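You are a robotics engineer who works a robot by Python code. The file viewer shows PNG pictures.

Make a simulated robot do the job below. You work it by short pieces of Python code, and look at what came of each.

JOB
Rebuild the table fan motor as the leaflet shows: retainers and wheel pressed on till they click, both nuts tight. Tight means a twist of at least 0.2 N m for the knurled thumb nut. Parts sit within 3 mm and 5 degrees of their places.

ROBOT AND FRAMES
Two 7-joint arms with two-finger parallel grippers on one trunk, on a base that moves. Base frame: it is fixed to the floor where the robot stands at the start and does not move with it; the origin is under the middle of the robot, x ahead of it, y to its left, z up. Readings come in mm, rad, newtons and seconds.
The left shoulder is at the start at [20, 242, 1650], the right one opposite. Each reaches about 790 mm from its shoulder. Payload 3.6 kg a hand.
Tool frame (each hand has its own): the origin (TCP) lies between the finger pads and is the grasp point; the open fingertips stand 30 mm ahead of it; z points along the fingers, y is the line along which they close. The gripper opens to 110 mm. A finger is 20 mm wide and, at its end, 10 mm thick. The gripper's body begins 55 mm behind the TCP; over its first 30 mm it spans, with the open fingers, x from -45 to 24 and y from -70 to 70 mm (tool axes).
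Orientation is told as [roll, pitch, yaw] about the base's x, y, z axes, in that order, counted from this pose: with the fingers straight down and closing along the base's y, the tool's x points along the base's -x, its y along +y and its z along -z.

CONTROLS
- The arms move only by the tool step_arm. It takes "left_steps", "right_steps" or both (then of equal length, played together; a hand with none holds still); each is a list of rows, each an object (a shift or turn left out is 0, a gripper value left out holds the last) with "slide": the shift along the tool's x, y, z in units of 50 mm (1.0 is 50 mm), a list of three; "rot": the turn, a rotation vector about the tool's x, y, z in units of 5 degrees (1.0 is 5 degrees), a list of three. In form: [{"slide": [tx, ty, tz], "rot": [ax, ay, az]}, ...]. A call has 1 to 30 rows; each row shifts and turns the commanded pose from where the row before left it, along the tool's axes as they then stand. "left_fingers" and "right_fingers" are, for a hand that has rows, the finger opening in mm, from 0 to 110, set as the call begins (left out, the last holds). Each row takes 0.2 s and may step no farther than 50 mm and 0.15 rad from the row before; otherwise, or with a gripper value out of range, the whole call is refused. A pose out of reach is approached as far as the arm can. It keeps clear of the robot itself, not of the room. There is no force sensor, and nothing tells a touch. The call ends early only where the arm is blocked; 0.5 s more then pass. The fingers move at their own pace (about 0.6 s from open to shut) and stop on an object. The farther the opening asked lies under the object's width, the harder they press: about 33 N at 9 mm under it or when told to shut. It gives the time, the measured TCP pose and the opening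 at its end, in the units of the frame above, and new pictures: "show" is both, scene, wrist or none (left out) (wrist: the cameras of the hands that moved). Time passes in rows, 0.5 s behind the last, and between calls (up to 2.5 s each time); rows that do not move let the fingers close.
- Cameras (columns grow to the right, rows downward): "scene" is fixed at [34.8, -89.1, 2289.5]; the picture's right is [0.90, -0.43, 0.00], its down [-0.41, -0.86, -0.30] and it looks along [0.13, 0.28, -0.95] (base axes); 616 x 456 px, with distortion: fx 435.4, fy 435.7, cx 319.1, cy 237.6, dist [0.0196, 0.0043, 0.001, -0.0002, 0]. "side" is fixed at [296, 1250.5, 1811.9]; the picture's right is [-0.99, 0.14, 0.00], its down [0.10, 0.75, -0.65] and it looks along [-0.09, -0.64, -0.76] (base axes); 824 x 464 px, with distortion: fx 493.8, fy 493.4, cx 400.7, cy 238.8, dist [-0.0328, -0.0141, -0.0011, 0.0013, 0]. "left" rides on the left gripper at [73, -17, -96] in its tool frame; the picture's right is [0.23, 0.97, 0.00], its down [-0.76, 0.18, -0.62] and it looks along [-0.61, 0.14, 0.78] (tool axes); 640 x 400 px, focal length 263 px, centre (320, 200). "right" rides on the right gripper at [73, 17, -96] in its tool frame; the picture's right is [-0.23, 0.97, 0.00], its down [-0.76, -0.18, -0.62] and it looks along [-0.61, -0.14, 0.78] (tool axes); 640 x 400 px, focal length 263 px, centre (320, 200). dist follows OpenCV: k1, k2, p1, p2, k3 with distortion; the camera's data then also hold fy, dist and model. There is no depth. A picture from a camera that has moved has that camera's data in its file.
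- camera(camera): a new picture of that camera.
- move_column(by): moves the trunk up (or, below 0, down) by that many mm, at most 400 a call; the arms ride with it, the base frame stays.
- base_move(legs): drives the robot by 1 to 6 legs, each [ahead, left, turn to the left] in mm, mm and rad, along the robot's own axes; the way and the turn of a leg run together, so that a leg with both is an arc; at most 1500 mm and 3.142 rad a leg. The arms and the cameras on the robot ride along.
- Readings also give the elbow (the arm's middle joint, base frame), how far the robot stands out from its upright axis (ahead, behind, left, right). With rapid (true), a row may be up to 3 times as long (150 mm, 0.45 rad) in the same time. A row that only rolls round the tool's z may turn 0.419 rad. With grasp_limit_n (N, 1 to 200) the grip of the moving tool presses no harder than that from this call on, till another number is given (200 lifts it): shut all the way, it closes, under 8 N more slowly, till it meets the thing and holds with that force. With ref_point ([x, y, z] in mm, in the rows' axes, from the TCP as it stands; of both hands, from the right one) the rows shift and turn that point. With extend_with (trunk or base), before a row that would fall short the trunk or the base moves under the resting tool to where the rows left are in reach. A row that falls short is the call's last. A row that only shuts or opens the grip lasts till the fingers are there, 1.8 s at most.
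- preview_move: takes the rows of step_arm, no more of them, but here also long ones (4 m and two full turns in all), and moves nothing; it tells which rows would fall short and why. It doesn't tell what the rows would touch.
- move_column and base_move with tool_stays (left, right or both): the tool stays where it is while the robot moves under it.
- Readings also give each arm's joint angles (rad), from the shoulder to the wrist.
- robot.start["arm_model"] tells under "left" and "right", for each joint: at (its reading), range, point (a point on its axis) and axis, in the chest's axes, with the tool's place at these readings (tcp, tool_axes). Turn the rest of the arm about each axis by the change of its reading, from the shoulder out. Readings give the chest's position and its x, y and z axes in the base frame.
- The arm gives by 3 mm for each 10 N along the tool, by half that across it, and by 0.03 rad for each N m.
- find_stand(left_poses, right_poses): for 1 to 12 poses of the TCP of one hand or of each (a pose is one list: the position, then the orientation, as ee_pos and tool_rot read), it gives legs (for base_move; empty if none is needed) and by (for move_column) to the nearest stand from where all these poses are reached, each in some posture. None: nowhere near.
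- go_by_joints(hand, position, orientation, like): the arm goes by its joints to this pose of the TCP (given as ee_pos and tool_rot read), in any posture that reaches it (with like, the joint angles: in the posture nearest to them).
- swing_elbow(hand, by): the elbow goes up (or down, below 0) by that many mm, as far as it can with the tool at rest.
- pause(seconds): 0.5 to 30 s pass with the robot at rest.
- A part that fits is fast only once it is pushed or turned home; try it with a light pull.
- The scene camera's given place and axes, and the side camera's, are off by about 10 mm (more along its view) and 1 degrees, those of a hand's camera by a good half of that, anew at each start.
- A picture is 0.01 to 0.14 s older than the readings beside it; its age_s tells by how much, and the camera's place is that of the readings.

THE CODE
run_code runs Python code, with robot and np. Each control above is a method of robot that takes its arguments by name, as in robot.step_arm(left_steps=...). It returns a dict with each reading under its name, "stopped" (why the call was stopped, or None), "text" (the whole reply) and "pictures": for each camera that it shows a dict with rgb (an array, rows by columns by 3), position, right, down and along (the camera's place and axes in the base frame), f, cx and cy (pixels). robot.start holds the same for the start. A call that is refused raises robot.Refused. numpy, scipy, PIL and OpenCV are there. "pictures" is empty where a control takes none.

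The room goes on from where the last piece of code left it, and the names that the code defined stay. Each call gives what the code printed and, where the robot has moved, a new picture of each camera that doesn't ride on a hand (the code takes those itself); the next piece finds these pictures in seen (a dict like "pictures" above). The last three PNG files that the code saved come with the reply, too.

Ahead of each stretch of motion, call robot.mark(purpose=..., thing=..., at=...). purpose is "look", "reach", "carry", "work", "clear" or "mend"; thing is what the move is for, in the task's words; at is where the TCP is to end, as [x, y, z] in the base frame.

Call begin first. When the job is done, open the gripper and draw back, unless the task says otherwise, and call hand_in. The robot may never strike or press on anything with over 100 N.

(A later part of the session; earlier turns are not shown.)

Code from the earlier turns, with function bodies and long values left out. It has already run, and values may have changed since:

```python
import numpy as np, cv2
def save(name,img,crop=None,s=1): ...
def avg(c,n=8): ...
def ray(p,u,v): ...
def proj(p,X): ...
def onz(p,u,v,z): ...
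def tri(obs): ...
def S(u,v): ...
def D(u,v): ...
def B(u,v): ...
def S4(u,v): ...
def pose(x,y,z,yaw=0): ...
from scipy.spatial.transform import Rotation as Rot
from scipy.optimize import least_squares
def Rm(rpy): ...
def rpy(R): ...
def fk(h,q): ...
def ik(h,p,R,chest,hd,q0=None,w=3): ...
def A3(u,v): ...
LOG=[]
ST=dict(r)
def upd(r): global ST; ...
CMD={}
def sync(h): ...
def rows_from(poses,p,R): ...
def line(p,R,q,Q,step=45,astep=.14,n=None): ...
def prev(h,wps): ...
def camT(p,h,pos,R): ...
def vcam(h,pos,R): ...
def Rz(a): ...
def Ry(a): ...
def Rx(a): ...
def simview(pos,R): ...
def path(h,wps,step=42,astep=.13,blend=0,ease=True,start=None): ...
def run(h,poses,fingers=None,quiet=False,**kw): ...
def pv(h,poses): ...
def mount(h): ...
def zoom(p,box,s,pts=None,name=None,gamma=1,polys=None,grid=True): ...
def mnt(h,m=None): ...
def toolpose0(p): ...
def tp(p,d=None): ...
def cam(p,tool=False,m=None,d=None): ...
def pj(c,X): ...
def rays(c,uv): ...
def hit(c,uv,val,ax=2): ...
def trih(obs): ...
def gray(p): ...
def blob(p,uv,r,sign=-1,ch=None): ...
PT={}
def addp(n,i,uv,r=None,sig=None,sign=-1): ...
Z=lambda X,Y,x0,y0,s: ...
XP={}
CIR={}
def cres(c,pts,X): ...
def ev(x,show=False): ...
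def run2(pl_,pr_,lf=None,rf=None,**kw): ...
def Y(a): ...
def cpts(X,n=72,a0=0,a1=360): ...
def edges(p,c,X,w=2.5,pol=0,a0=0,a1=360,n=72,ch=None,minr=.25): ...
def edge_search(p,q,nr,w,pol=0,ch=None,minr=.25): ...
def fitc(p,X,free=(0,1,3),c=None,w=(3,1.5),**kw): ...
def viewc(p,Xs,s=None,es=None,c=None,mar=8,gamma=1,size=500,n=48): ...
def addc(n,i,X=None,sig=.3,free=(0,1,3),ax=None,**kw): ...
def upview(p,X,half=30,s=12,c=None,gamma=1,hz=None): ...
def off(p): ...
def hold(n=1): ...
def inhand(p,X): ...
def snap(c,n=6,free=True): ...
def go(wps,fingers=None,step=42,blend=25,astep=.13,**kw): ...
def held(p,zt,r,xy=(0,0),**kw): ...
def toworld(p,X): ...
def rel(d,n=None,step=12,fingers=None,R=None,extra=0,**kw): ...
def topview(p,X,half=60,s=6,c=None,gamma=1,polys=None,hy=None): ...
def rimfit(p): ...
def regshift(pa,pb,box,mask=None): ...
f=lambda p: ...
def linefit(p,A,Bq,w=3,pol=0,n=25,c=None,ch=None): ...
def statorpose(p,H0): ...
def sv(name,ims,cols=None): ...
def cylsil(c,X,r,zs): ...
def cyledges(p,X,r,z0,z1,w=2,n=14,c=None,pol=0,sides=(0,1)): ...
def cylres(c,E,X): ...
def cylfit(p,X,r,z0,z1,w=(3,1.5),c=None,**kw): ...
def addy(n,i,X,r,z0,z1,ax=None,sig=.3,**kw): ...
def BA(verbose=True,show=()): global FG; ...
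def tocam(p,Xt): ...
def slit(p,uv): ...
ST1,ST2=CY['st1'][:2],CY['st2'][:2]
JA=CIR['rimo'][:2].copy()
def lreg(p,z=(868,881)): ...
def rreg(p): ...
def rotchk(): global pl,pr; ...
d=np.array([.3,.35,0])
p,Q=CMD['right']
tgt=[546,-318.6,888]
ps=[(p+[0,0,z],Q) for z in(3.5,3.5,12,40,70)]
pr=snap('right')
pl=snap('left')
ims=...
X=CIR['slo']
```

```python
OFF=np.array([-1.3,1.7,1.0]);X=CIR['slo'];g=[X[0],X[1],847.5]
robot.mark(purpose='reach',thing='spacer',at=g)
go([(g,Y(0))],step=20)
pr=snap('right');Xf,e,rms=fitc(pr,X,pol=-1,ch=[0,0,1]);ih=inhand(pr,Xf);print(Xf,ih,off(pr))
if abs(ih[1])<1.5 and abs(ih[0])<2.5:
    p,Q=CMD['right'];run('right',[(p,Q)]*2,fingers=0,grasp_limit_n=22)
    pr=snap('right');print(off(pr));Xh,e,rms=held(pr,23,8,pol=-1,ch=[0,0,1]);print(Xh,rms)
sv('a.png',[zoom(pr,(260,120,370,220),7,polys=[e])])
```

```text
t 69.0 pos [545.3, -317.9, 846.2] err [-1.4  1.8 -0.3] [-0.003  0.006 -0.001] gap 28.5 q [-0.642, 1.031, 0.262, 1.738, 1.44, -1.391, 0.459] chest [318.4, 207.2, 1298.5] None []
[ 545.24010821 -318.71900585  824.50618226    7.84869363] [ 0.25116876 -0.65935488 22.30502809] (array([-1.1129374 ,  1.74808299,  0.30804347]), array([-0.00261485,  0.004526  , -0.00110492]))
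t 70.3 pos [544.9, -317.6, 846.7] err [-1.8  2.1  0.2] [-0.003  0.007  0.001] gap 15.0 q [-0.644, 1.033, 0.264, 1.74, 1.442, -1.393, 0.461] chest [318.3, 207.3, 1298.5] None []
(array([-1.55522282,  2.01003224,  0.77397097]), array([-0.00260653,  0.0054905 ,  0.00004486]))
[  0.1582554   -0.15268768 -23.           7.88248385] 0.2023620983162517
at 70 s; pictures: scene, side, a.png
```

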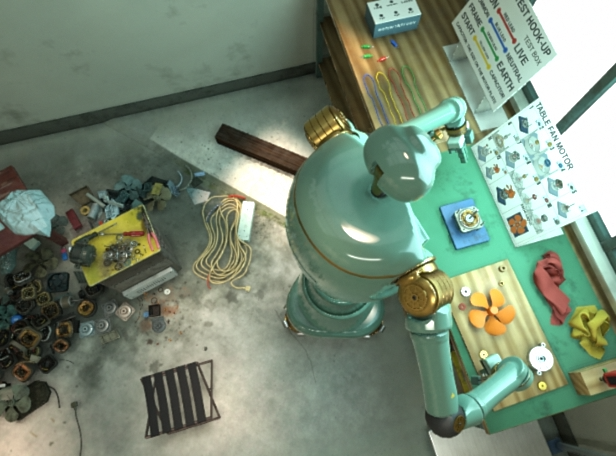

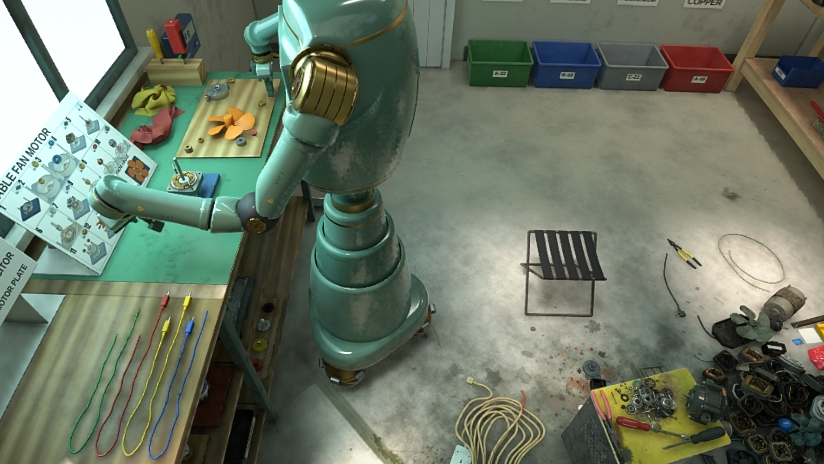

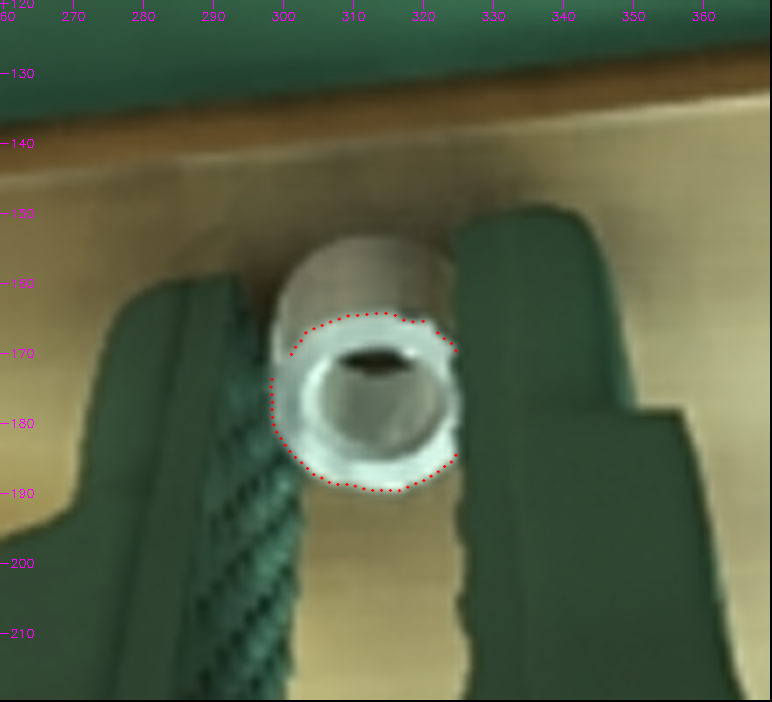

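```python
OFF=np.array([-.2,1.5,0.]);tgt=[*JA,989.5];p=CMD['right'][0]
robot.mark(purpose='carry',thing='spacer',at=tgt)
go([((p[0]-.2,p[1]+1.5,895),Y(0)),((715,60,1002),Y(0)),((*JA,1002),Y(0)),(tgt,Y(0))],step=44,blend=22)
def shaftchk(zt,ro,bot,zs=(915,940),zl=None,ch=[0,0,1],pol=-1,lside=True,tipz=948,**kw):
    """offset of the held ring from the shaft tip: x from the left camera, y from the right one"""
    global pr,pl
    pr=snap('right');pl=snap('left');q=tp(pr)[0];print(pr['id'],q.round(1),off(pr))
    Xh,e,rms=held(pr,zt,ro,pol=pol,ch=ch,**kw);W=toworld(pr,Xh);Wb=toworld(pr,[Xh[0],Xh[1],-bot])
    v1,Xf,E1=cylfit(pr,JA,3.85,zs[0]-25,zs[0]);v2,Xf,E2=cylfit(pr,JA,3.85,zs[0],zs[1])
    c=cam(pr);d=JA-c[0][:2];d/=np.linalg.norm(d);n=np.array([-d[1],d[0]]);lat=(Wb[:2]-JA)@n
    print('held',Xh.round(2),round(rms,2),'bottom',(Wb-[*JA,0]).round(2),'| right cam: part',lat.round(2),'shaft',v1.round(2),v2.round(2),'n',n.round(2))
    s1=cylfit(pl,JA,3.9,905,925)[0];s2=cylfit(pl,JA,3.9,927,tipz-3)[0];print('left cam: shaft',s1.round(2),s2.round(2))
    es=[]
    if lside:
        zl=zl or (q[2]-bot+1,q[2]-31);v,Xf,E3=cylfit(pl,JA,ro,*zl);print('left cam: part',v.round(2));es=[E3[:,:2]]
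    vf=cylfit(pl,JA+[0,ST['right_finger_gap']/2+4],10.6,q[2]-22,q[2]-5)[0];print('left cam: finger',vf.round(2))
    sv('a.png',[zoom(pr,(265,85,365,215),7,polys=[e,E1[:,:2],E2[:,:2]]),upview(pl,[*JA,tipz+5],25,15,hz=30)])
shaftchk(22.7,7.9,34.7,zs=(910,930))
```

```text
t 73.7 pos [756.2, 159.6, 988.4] err [-0.4  1.2 -1.1] [ 0.002  0.002 -0.002] gap 15.0 q [0.935, 0.248, -0.979, 1.573, 1.763, -2.388, 1.958] chest [317.8, 206.8, 1299.4] None []
60 [757.1 159.7 988.4] (array([ 0.40983752,  1.28836347, -1.09739486]), array([ 0.00169374,  0.00217346, -0.0030141 ]))
held [  0.13  -0.04 -22.7    7.82] 0.25 bottom [  0.66  -0.2  953.7 ] | right cam: part -0.02 shaft [-0.56  3.59] [-0.52  3.85] n [0.26 0.96]
left cam: shaft [0.09 3.88] [0.13 4.17]
left cam: part [0.76 8.04]
left cam: finger [ 0.53 10.7 ]
at 74 s; pictures: scene, side, a.png
```

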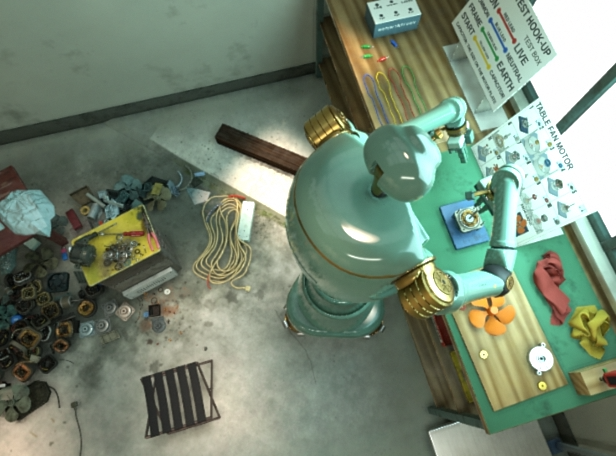

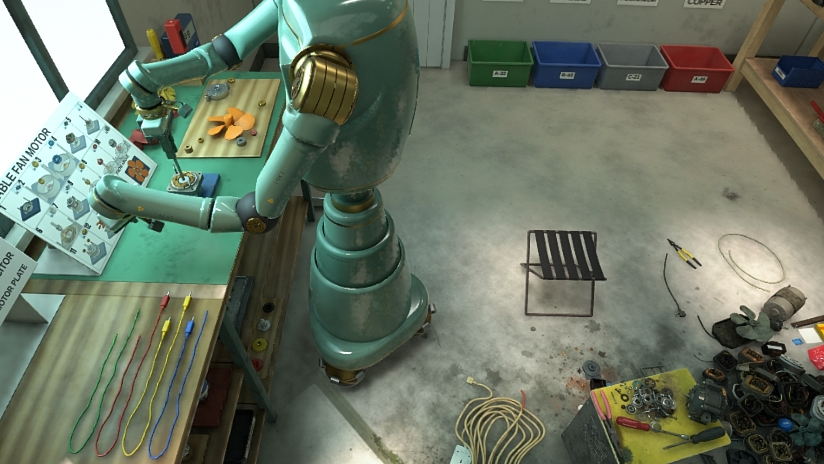

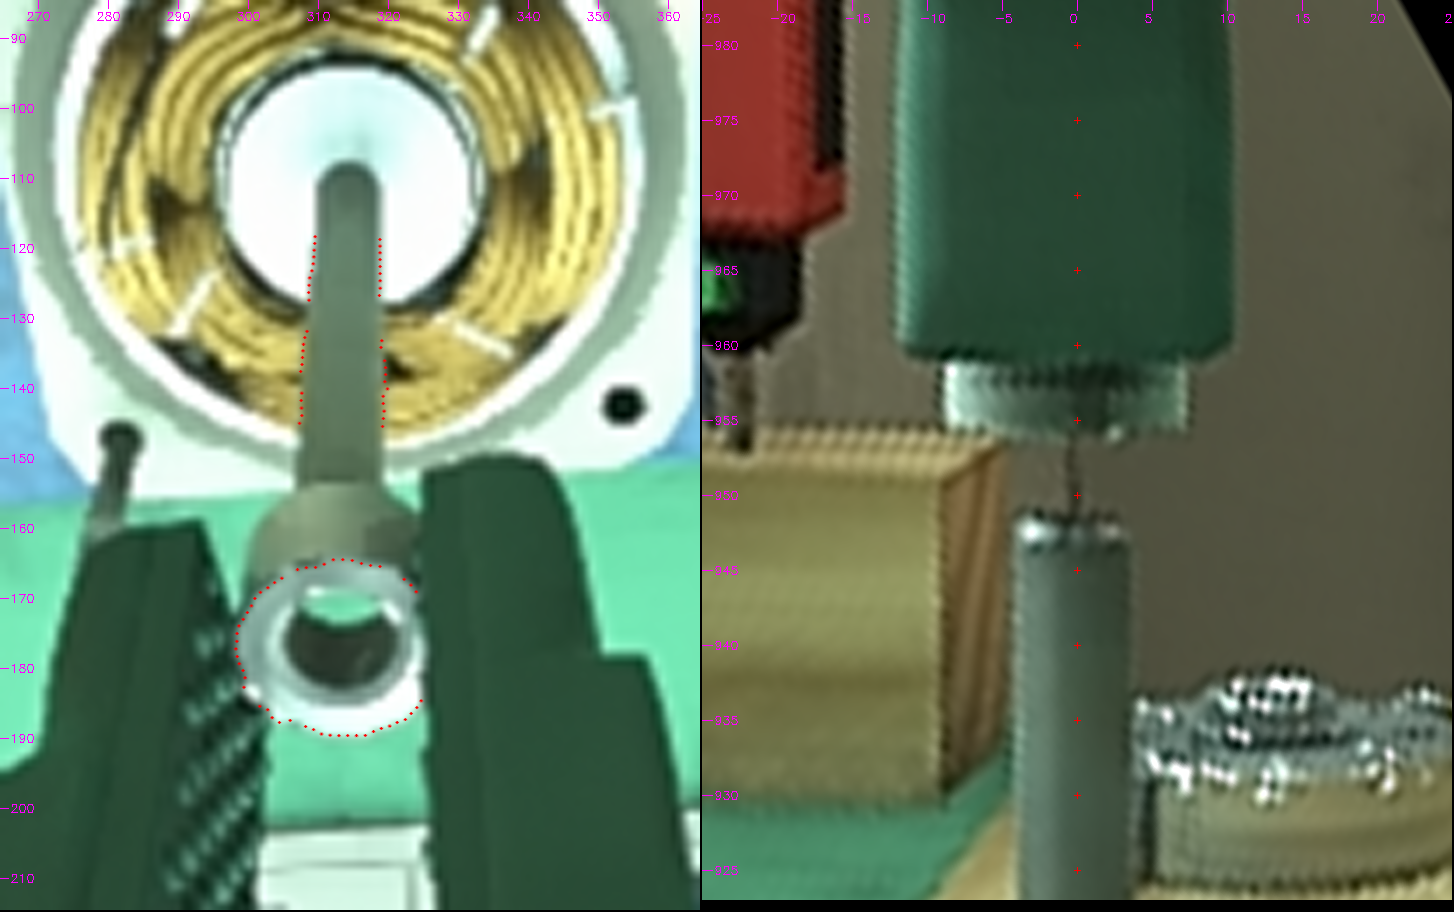

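```python
p,Q=CMD['right'];d=np.array([-.45,-.35,0]);z0=tp(pr)[0][2];pa=pr
run('right',[(p+d+[0,0,-z],Q) for z in(2,4,6,8,11,15)])
pr=snap('right');pl=snap('left');o=off(pr);print(o,regshift(pa,pr,(298,152,326,166)))
Xh,e,rms=held(pr,22.7,7.9,pol=-1,ch=[0,0,1]);print(Xh)
sv('a.png',[zoom(pr,(265,100,365,215),7),upview(pl,[*JA,948],25,15,hz=27)])
```

```text
t 75.2 pos [755.9, 160.4, 975.7] err [-0.3  2.3  1.2] [ 0.002  0.004 -0.002] gap 15.0 q [0.894, 0.232, -0.955, 1.555, 1.7, -2.372, 1.915] chest [317.8, 207.1, 1299.3] None []
(array([-0.22608444,  2.14322616,  0.75349195]), array([ 0.00183487,  0.00312884, -0.00244659])) (array([0.17, 0.99], dtype=float32), 0.71)
[  0.10701954  -0.02623824 -22.7          7.80738604]
at 75 s; pictures: scene, side, a.png
```

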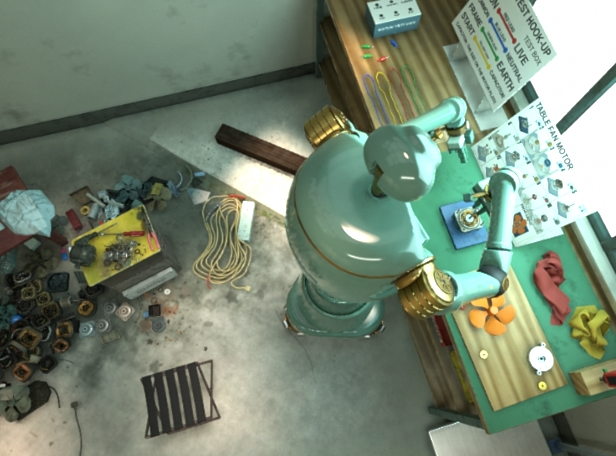

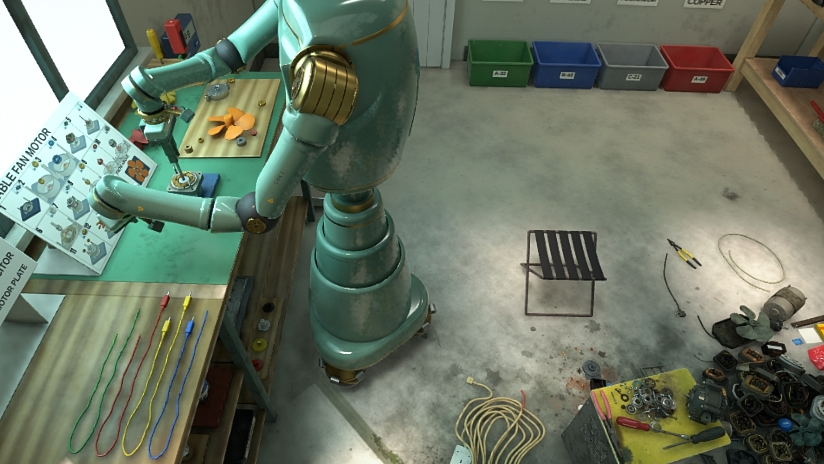

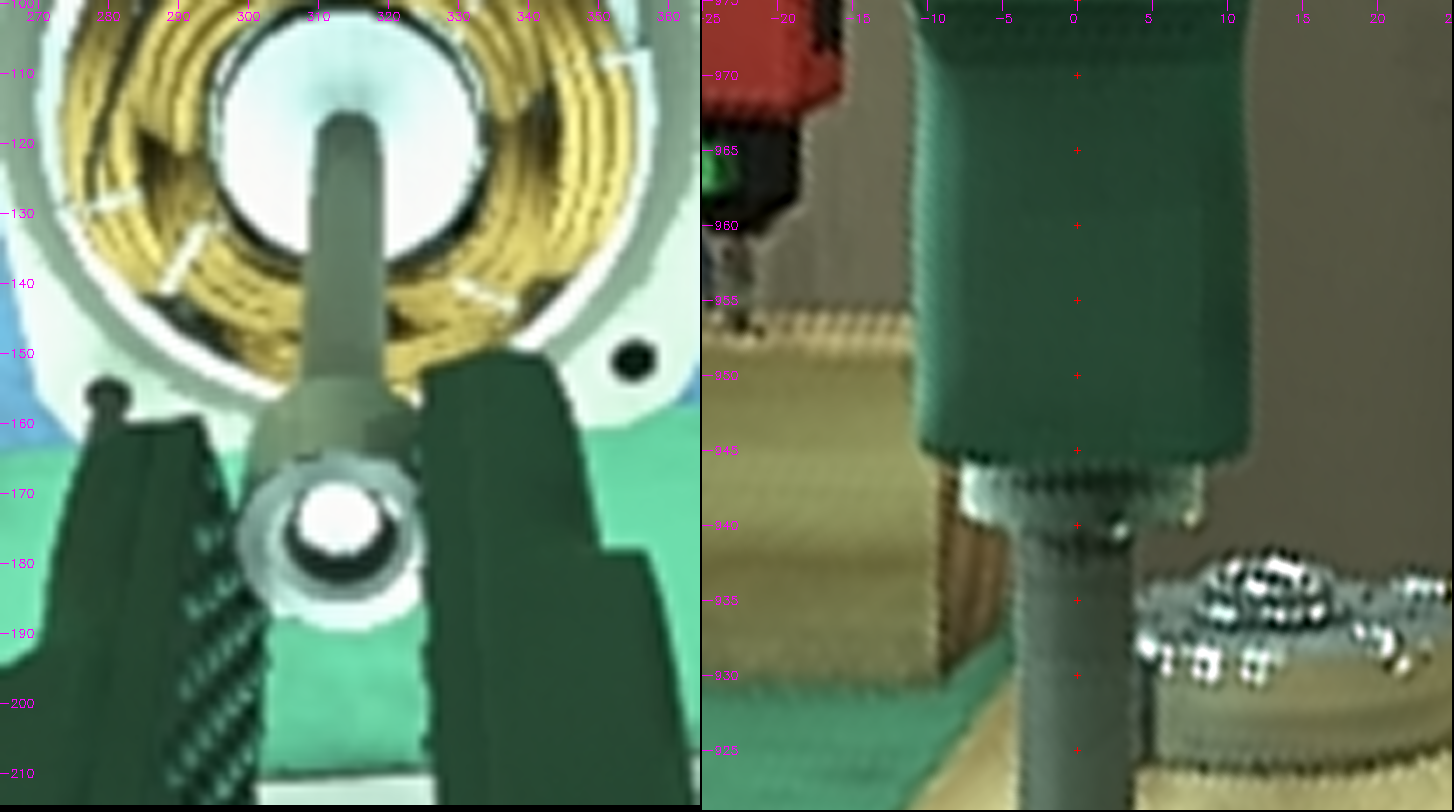

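```python
p,Q=CMD['right'];robot.mark(purpose='carry',thing='spacer',at=[*JA,908.5])
run('right',[(p+[0,0,-z],Q) for z in(10,26,44,58,64,66.3)])
pr=snap('right');pl=snap('left');o=off(pr);print(o);ims=[upview(pl,[*JA,890],25,12,hz=25)]
assert o[0][2]<2.5
robot.mark(purpose='clear',thing='spacer',at=[*JA,990])
p,Q=CMD['right'];run('right',[(p+[0,0,z],Q) for z in(0,1,14,46,80)],fingers=26)
pl=snap('left');pr=snap('right');ims.append(upview(pl,[*JA,890],25,12,hz=25));sv('a.png',ims)
print(XP['ce1'],XP['ce2'])
```

```text
t 76.7 pos [755.1, 160.6, 907.2] err [-1.1  2.5 -1. ] [ 0.002  0.004 -0.002] gap 15.0 q [0.784, 0.197, -0.946, 1.429, 1.428, -2.147, 1.674] chest [317.8, 207.0, 1299.3] None []
(array([-0.43790155,  2.148252  , -0.75633136]), array([ 0.00191031,  0.00324629, -0.00247746]))
t 78.4 pos [757.8, 159.4, 988.6] err [1.6 1.3 0.4] [ 0.002  0.002 -0.002] gap 26.3 q [0.92, 0.239, -0.953, 1.576, 1.759, -2.417, 1.963] chest [317.9, 207.1, 1299.0] None []
[ 702.83905683 -383.75118663  833.73687297] [ 763.74667118 -315.15047868  834.91446799]
at 78 s; pictures: scene, side, a.png
```

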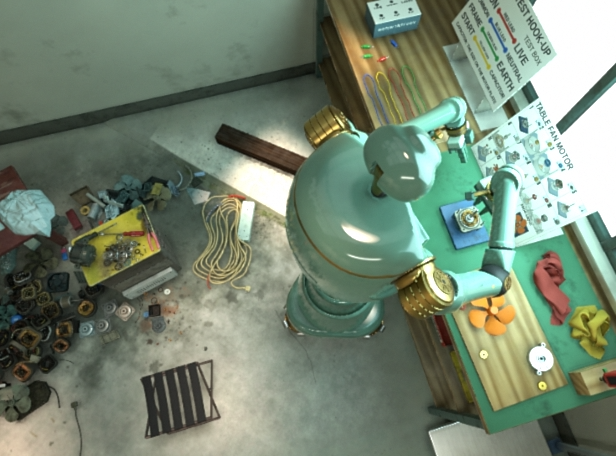

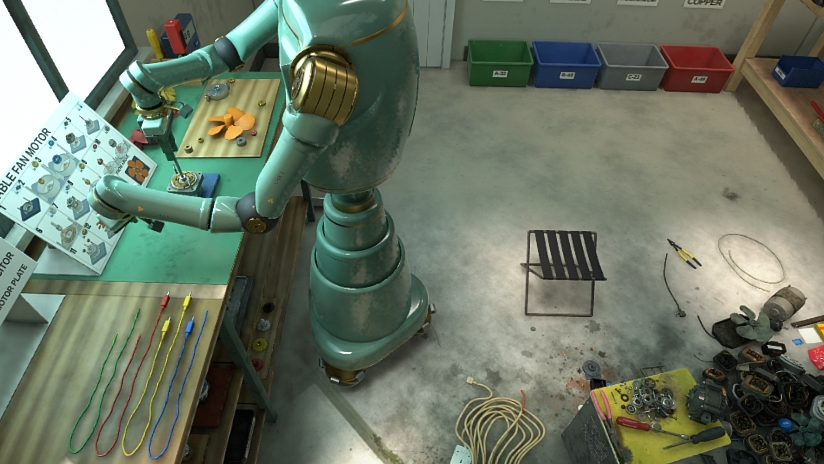

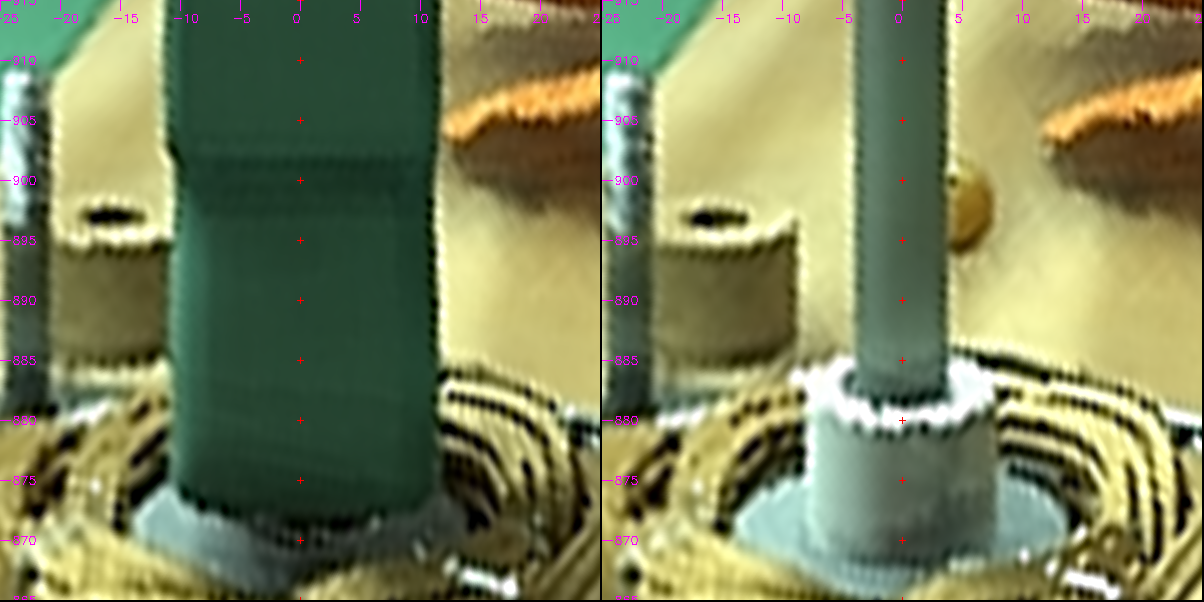

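```python
print('driver foot',trih([(LOG[9],(99.5,176)),(LOG[1],(244.5,238))]))
print('driver top',trih([(LOG[9],(66,225)),(LOG[1],(228,292))]))
print('block corner',trih([(LOG[9],(78,162)),(LOG[1],(257,210))]),hit(cam(LOG[1]),[(264,190),(229,190)],807))
CC=(XP['ce1']+XP['ce2'])/2;ac=np.arctan2(*(XP['ce2']-XP['ce1'])[1::-1]);aj=np.arctan2(*(ST2-ST1)[::-1]);YC=ac-aj;print(CC,np.degrees([ac,aj,YC]))
OFF=np.array([-.6,1.3,0.]);tgt=[CC[0],CC[1],900]
ps=path('right',[(np.array(q)-OFF,R) for q,R in [((748,60,990),Y(-.1)),((*CC[:2],935),Y(YC)),(tgt,Y(YC))]],step=44,blend=24);print(pv('right',ps),len(ps))
```

```text
driver foot (array([ 849.19586428, -468.92652831,  886.68856594]), [[0.38, 0.99], [-0.14, -1.4]])
driver top (array([ 845.53861039, -461.79581878, 1018.84385134]), [[-0.77, -3.33], [0.66, 5.68]])
block corner (array([ 792.44384306, -425.2824145 ,  882.13762655]), [[0.04, 0.08], [-0.01, -0.11]]) [[ 802.77976629 -428.30573569  807.        ]
 [ 789.93178486 -498.51486964  807.        ]]
[ 733.29286401 -349.45083266  834.32567048] [ 48.39950691 126.04734123 -77.64783432]
every row is in reach 15
at 78 s; pictures: scene, side
```

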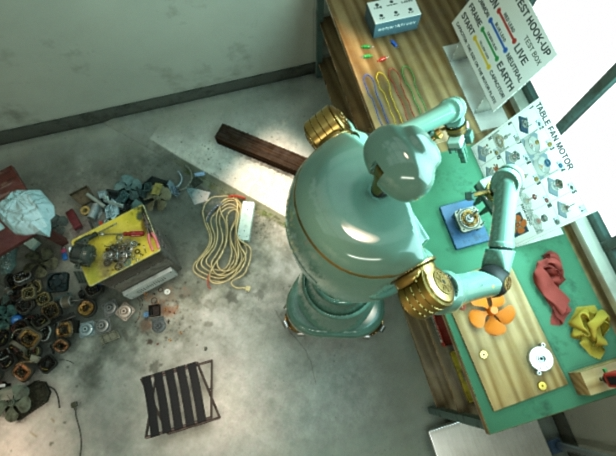

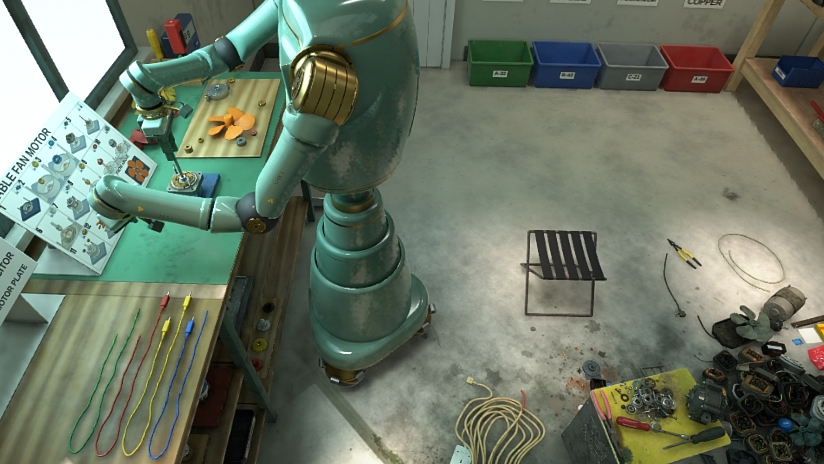

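```python
robot.mark(purpose='reach',thing='front cover',at=tgt)
run('right',ps,fingers=90)
pr=snap('right');print(pr['id'],off(pr))
sv('a.png',[zoom(pr,(215,50,425,230),6,pts=pj(cam(pr),np.array([XP['ce1'],XP['ce2']])),gamma=1.5)])
```

```text
t 81.8 pos [733.2, -349.3, 900.3] err [-0.7  1.5  0.3] [ 0.0068  0.0066 -0.0038] gap 89.4 q [0.459, 0.983, -0.332, 1.121, 1.574, -1.749, 1.744] chest [319.3, 207.6, 1300.0] None []
68 (array([-0.19327163,  1.35598226,  0.27928437]), array([ 0.00572556,  0.00649302, -0.00385677]))
at 82 s; pictures: scene, side, a.png
```

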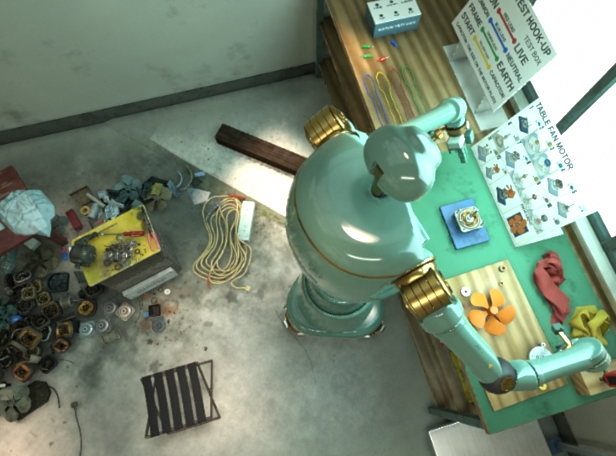

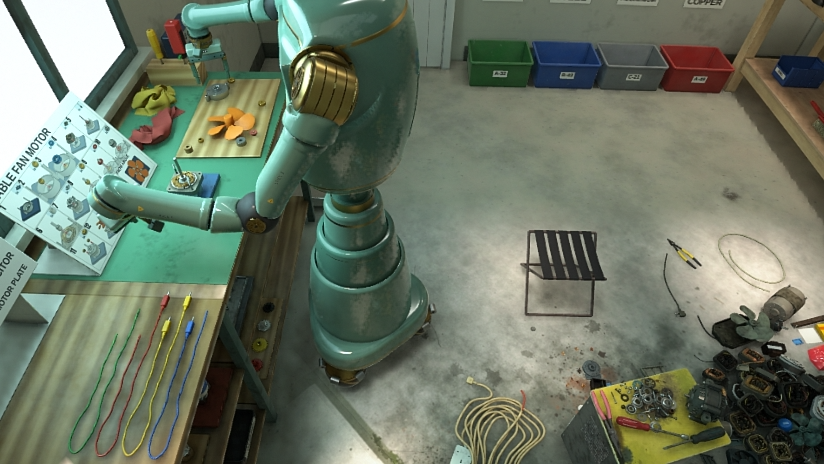

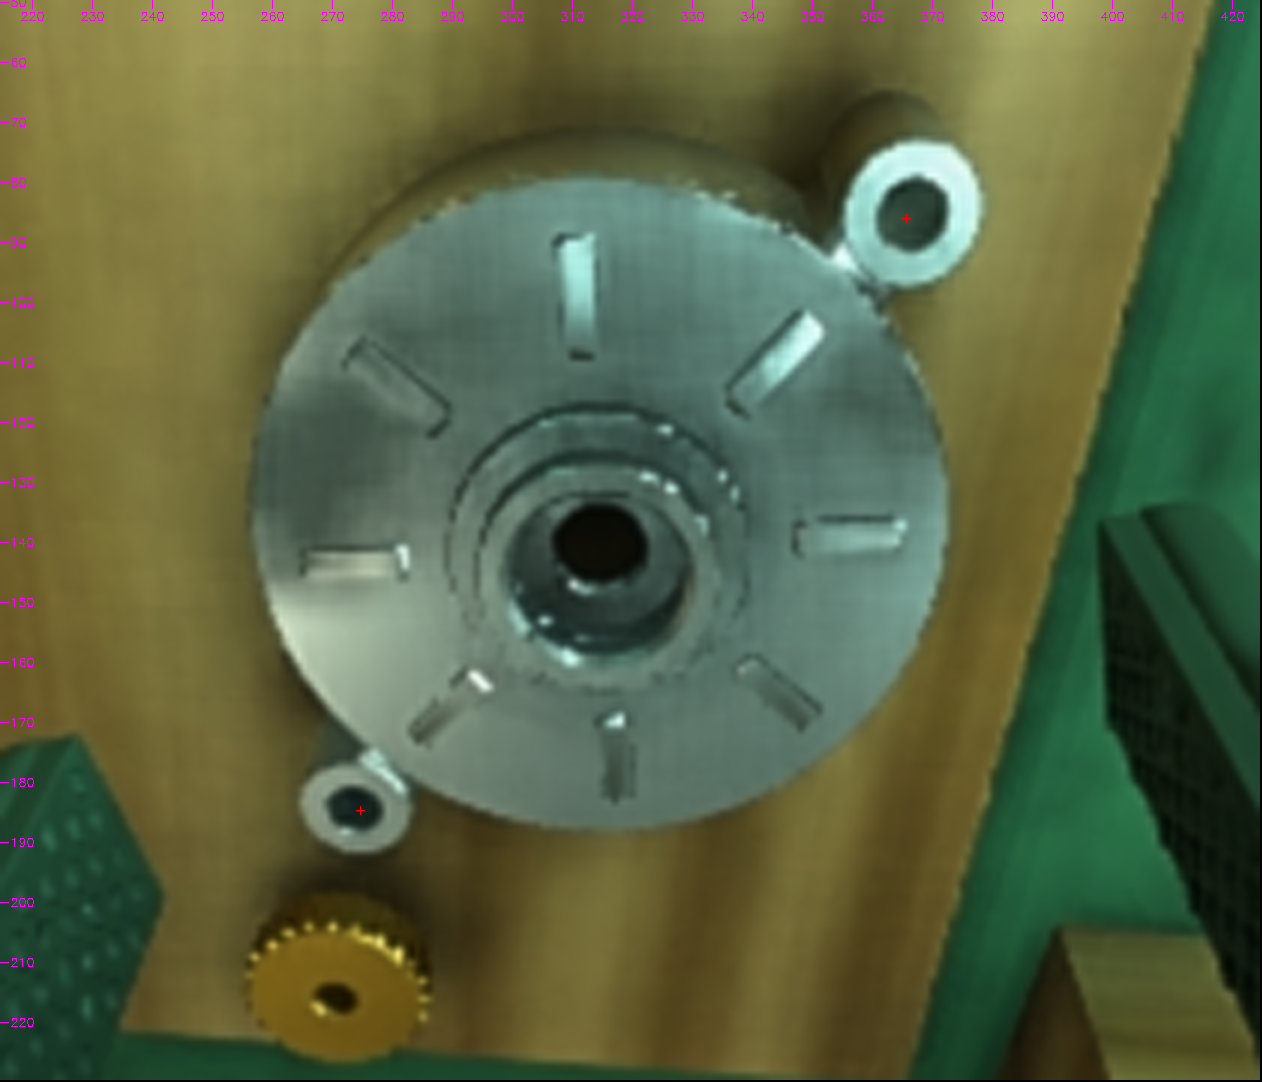

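```python
addp('ce2',68,(366.7,85.2),r=9.5);addp('ce1',68,(273.6,184.3),r=7);addp('nut2',68,(270.3,216),sig=.6)
ims=[addc('cvo',68,[*CC[:2],833,37.5],w=(3,1.5),ax='cv')]
for k in(6,32,1): ims.append(addc('cvo',k,pol=-1,ch=[0,0,1],w=(2.5,1.2)))
ims.append(addc('cvh',68,[*CC[:2],832,5.2],pol=1,w=(3,1.5),ax='cv'))
ims.append(addc('cvb',68,[*CC[:2],841,12.5],w=(3,1.5),free=(2,3),a0=40,a1=170,ax='cv'))
BA(show=('ce1','ce2','nut2','cvo','cvh','cvb'));sv('a.png',ims,3)
CC=(XP['ce1']+XP['ce2'])/2;ac=np.arctan2(*(XP['ce2']-XP['ce1'])[1::-1]);print(CC,np.linalg.norm(XP['ce2']-XP['ce1']),np.degrees(ac),off(pr))
```

```text
cvo 68 [ 733.31 -349.67  833.     38.05] 62 0.22
cvo 6 [ 734.49 -349.67  833.     38.32] 70 0.14
cvo 32 [ 734.67 -349.65  833.     38.21] 71 0.2
cvo 1 [ 734.16 -349.62  833.     38.57] 68 0.13
cvh 68 [ 733.4  -349.62  832.      4.84] 63 0.24
cvb 68 [ 733.29 -349.45  839.84   12.43] 60 0.21
cost 436.8 L [-9.2006  1.0786  7.7353  0.0027  0.0072  0.003 ] R [0.9174 3.1303 2.6159 0.0054 0.003  0.0019] [0.24 0.18 0.56] FG [29.25  9.65  1.07]
46 [ 0.25 -0.32  0.  ] [-0.1 -0.1  0.1] | 56 [ 0.32 -0.04  0.49] [ 0.1 -0.1 -0.1] | 68 [-0.06 -0.01  0.56] [-0.1 -0.1  0. ] | 
ce1 [ 702.26 -383.51  834.23] [(1, 0.2), (6, 0.1), (8, 0.3), (32, 0.2), (68, 0.1)]
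ce2 [ 764.39 -315.24  834.09] [(1, 0.2), (6, 0.2), (10, 1.0), (68, 0.3)]
nut2 [ 693.14 -422.23  825.29] [(1, 0.3), (8, 0.7), (32, 0.1), (68, 0.3)]
cvo [ 733.33 -349.45  834.03   37.99] [(68, 0.8), (6, 0.6), (32, 0.7), (1, 0.9)]
cvh [ 733.33 -349.45  832.87    4.82] [(68, 0.8)]
cvb [ 733.33 -349.45  840.55   12.5 ] [(68, 0.7)]
[ 733.32889555 -349.37603958  834.15961313] 92.30545177957525 47.693167806797895 (array([-0.25403578,  1.34289777,  0.83933734]), array([ 0.00566001,  0.00641938, -0.00383672]))
at 82 s; pictures: a.png
```

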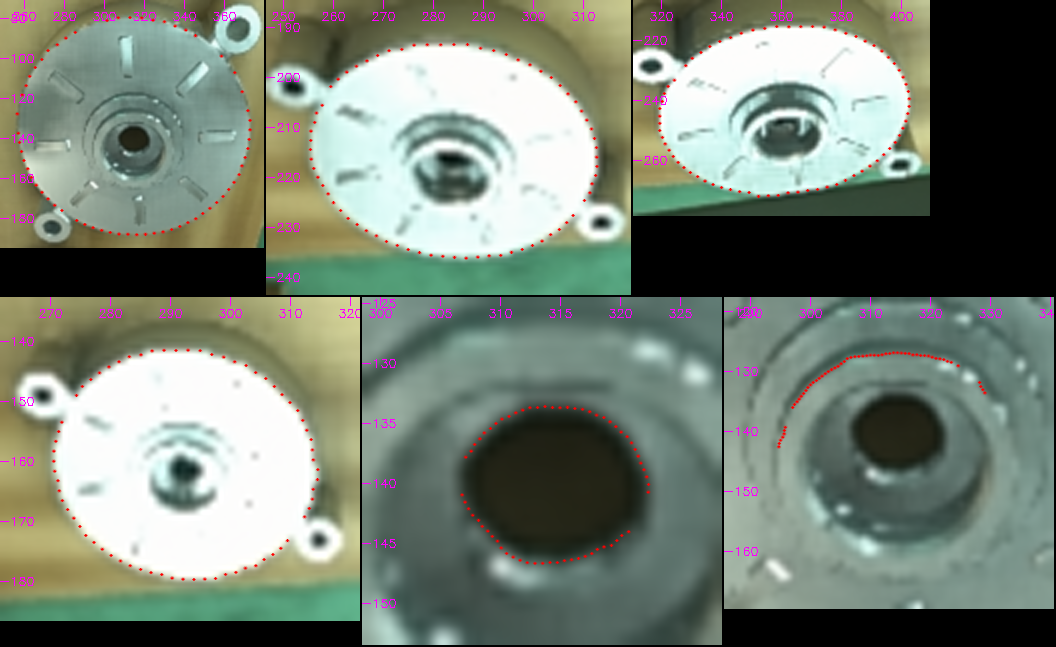

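```python
YC=ac-aj;OFF=np.array([-.5,1.6,.2]);g=[CC[0],CC[1],850.3];RC=Rot.from_rotvec([-.0045,-.005,.003]).as_matrix()@Y(YC)
robot.mark(purpose='reach',thing='front cover',at=g)
go([(g,RC)],step=22)
pr=snap('right');Xf,e,rms=fitc(pr,CIR['cvo'],free=(0,1));ih=inhand(pr,Xf);print(Xf,ih,off(pr),rpy(tp(pr)[1]))
def coverpose(p,H0=None):
    c=cam(p,tool=True);Fm=np.diag([-1.,1,-1])
    if H0 is None: H0=pj(cam(p),np.array([XP['ce2'],XP['ce1']]))
    Hn=np.array([blob(p,H0[0],12.5),blob(p,H0[1],8.5)])
    def M(x): return x[:3]+46*np.array([[np.cos(x[3]),np.sin(x[3]),0],[-np.cos(x[3]),-np.sin(x[3]),0]])
    s=least_squares(lambda x:(pj(c,M(x))-Hn).ravel(),[0,0,16,.94]);return s.x,M(s.x),Hn
x,M,Hc=coverpose(pr);print(x)
if abs(ih[1])<2 and abs(ih[0])<2:
    run('right',hold(2),fingers=0,grasp_limit_n=30)
    pr=snap('right');x,M,Hc=coverpose(pr,Hc);print(x,off(pr))
sv('a.png',[zoom(pr,(190,70,450,270),4,pts=Hc,gamma=1.3)])
```

```text
t 83.0 pos [732.8, -348.6, 851.6] err [-1.   2.4  1.5] [-0.0012  0.0028 -0.0005] gap 89.4 q [0.469, 0.894, -0.354, 0.976, 1.449, -1.602, 1.625] chest [319.2, 207.7, 1300.0] None []
[ 733.10927896 -348.9619766   834.03208482   37.98824846] [-0.4243847   0.25377925 17.60906439] (array([-1.07470145,  2.49530682,  1.53793538]), array([-0.00216298,  0.00384061, -0.00166169])) [-0.00022055 -0.00675669 -1.3661852 ]
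[ 0.24146186  0.2689229  14.66534565  0.92980877]
t 83.9 pos [733.3, -348.9, 851.7] err [-0.5  2.1  1.6] [-0.0012  0.0028 -0.0005] gap 74.4 q [0.475, 0.892, -0.354, 0.97, 1.447, -1.602, 1.623] chest [319.3, 207.6, 1300.0] None []
[ 0.79217126 -0.07690127 13.01323317  0.92745535] (array([-0.81728273,  1.56892939,  1.17007742]), array([-0.00190899,  0.00462458, -0.00123316]))
at 84 s; pictures: scene, side, a.png
```

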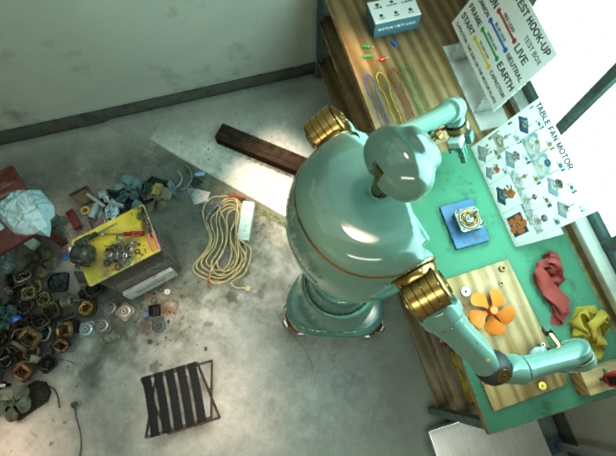

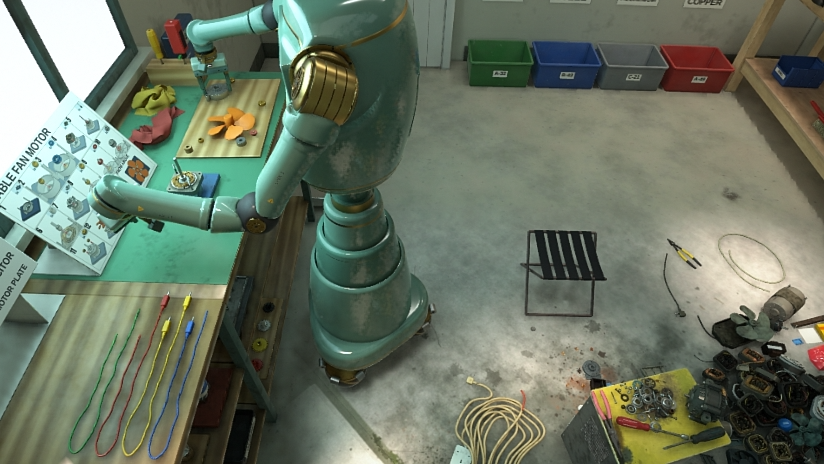

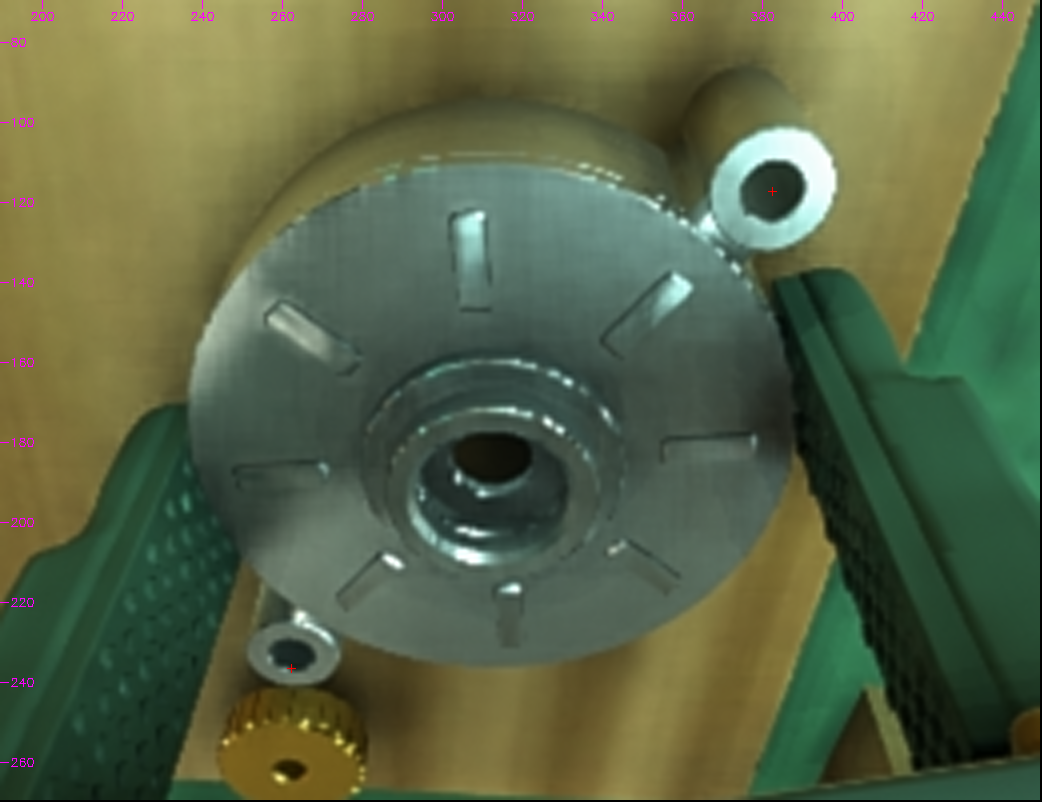

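```python
FM=np.diag([-1.,1,-1])
def upc(p): t,C=cam(p,tool=True);return (FM@t,FM@C)
def coverpose(p,x0):
    c=upc(p);x=np.array(x0,float)
    def circ(x): u=46*np.array([np.cos(x[3]),np.sin(x[3]),0]);return [np.r_[x[:3]+u,x[4]],np.r_[x[:3]-u,x[4]],np.r_[x[:3],38.]]
    for w in(2.5,1.2):
        Cs=circ(x);E=[edges(p,c,Cs[0],w,pol=1,n=36),edges(p,c,Cs[1],w,pol=1,n=36),np.vstack([edges(p,c,Cs[2],w,a0=a,a1=b,n=20) for a,b in((-35,50),(150,250))])]
        s=least_squares(lambda x:np.concatenate([cres(c,e,X)*k for e,X,k in zip(E,circ(x),(1,1,.5))]),x,loss='cauchy',f_scale=.3);x=s.x
    return x,E
xc,E=coverpose(pr,[0,0,-17.4,aj,3.2]);print(xc,aj)
assert abs(xc[3]-aj)<.03
YP=aj-xc[3];p=CMD['right'][0];OFF=np.array([0.,1.8,-.3]);tgt=[JA[0]-xc[0],JA[1]-xc[1],994]
robot.mark(purpose='carry',thing='front cover',at=tgt)
go([((p[0],p[1]+1.8,900),RC),((748,50,1004),Y(-.12)),((*tgt[:2],1004),Y(YP)),(tgt,Y(YP))],step=40,blend=20)
pr=snap('right');pl=snap('left');print(pr['id'],off(pr));xc,E=coverpose(pr,xc);print(xc)
sv('a.png',[zoom(pr,(200,20,430,260),4,polys=E),upview(pl,[*JA,925],60,7,hz=68)])
```

```text
[ -0.00168248  -0.01370323 -16.13999148   2.19858445   3.34247072] 2.1999411178953685
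t 87.6 pos [756.7, 160.2, 994.2] err [ 0.3  2.1 -0.1] [-0.001  -0.001  -0.0044] gap 74.4 q [0.941, 0.248, -0.972, 1.585, 1.784, -2.416, 1.984] chest [318.8, 208.2, 1299.3] None []
71 (array([0.46646197, 1.42888566, 0.82799819]), array([-0.00046633, -0.00157498, -0.00530777]))
[ -0.02758754  -0.1289169  -16.09922712   2.20014205   3.2169195 ]
at 88 s; pictures: scene, side, a.png
```

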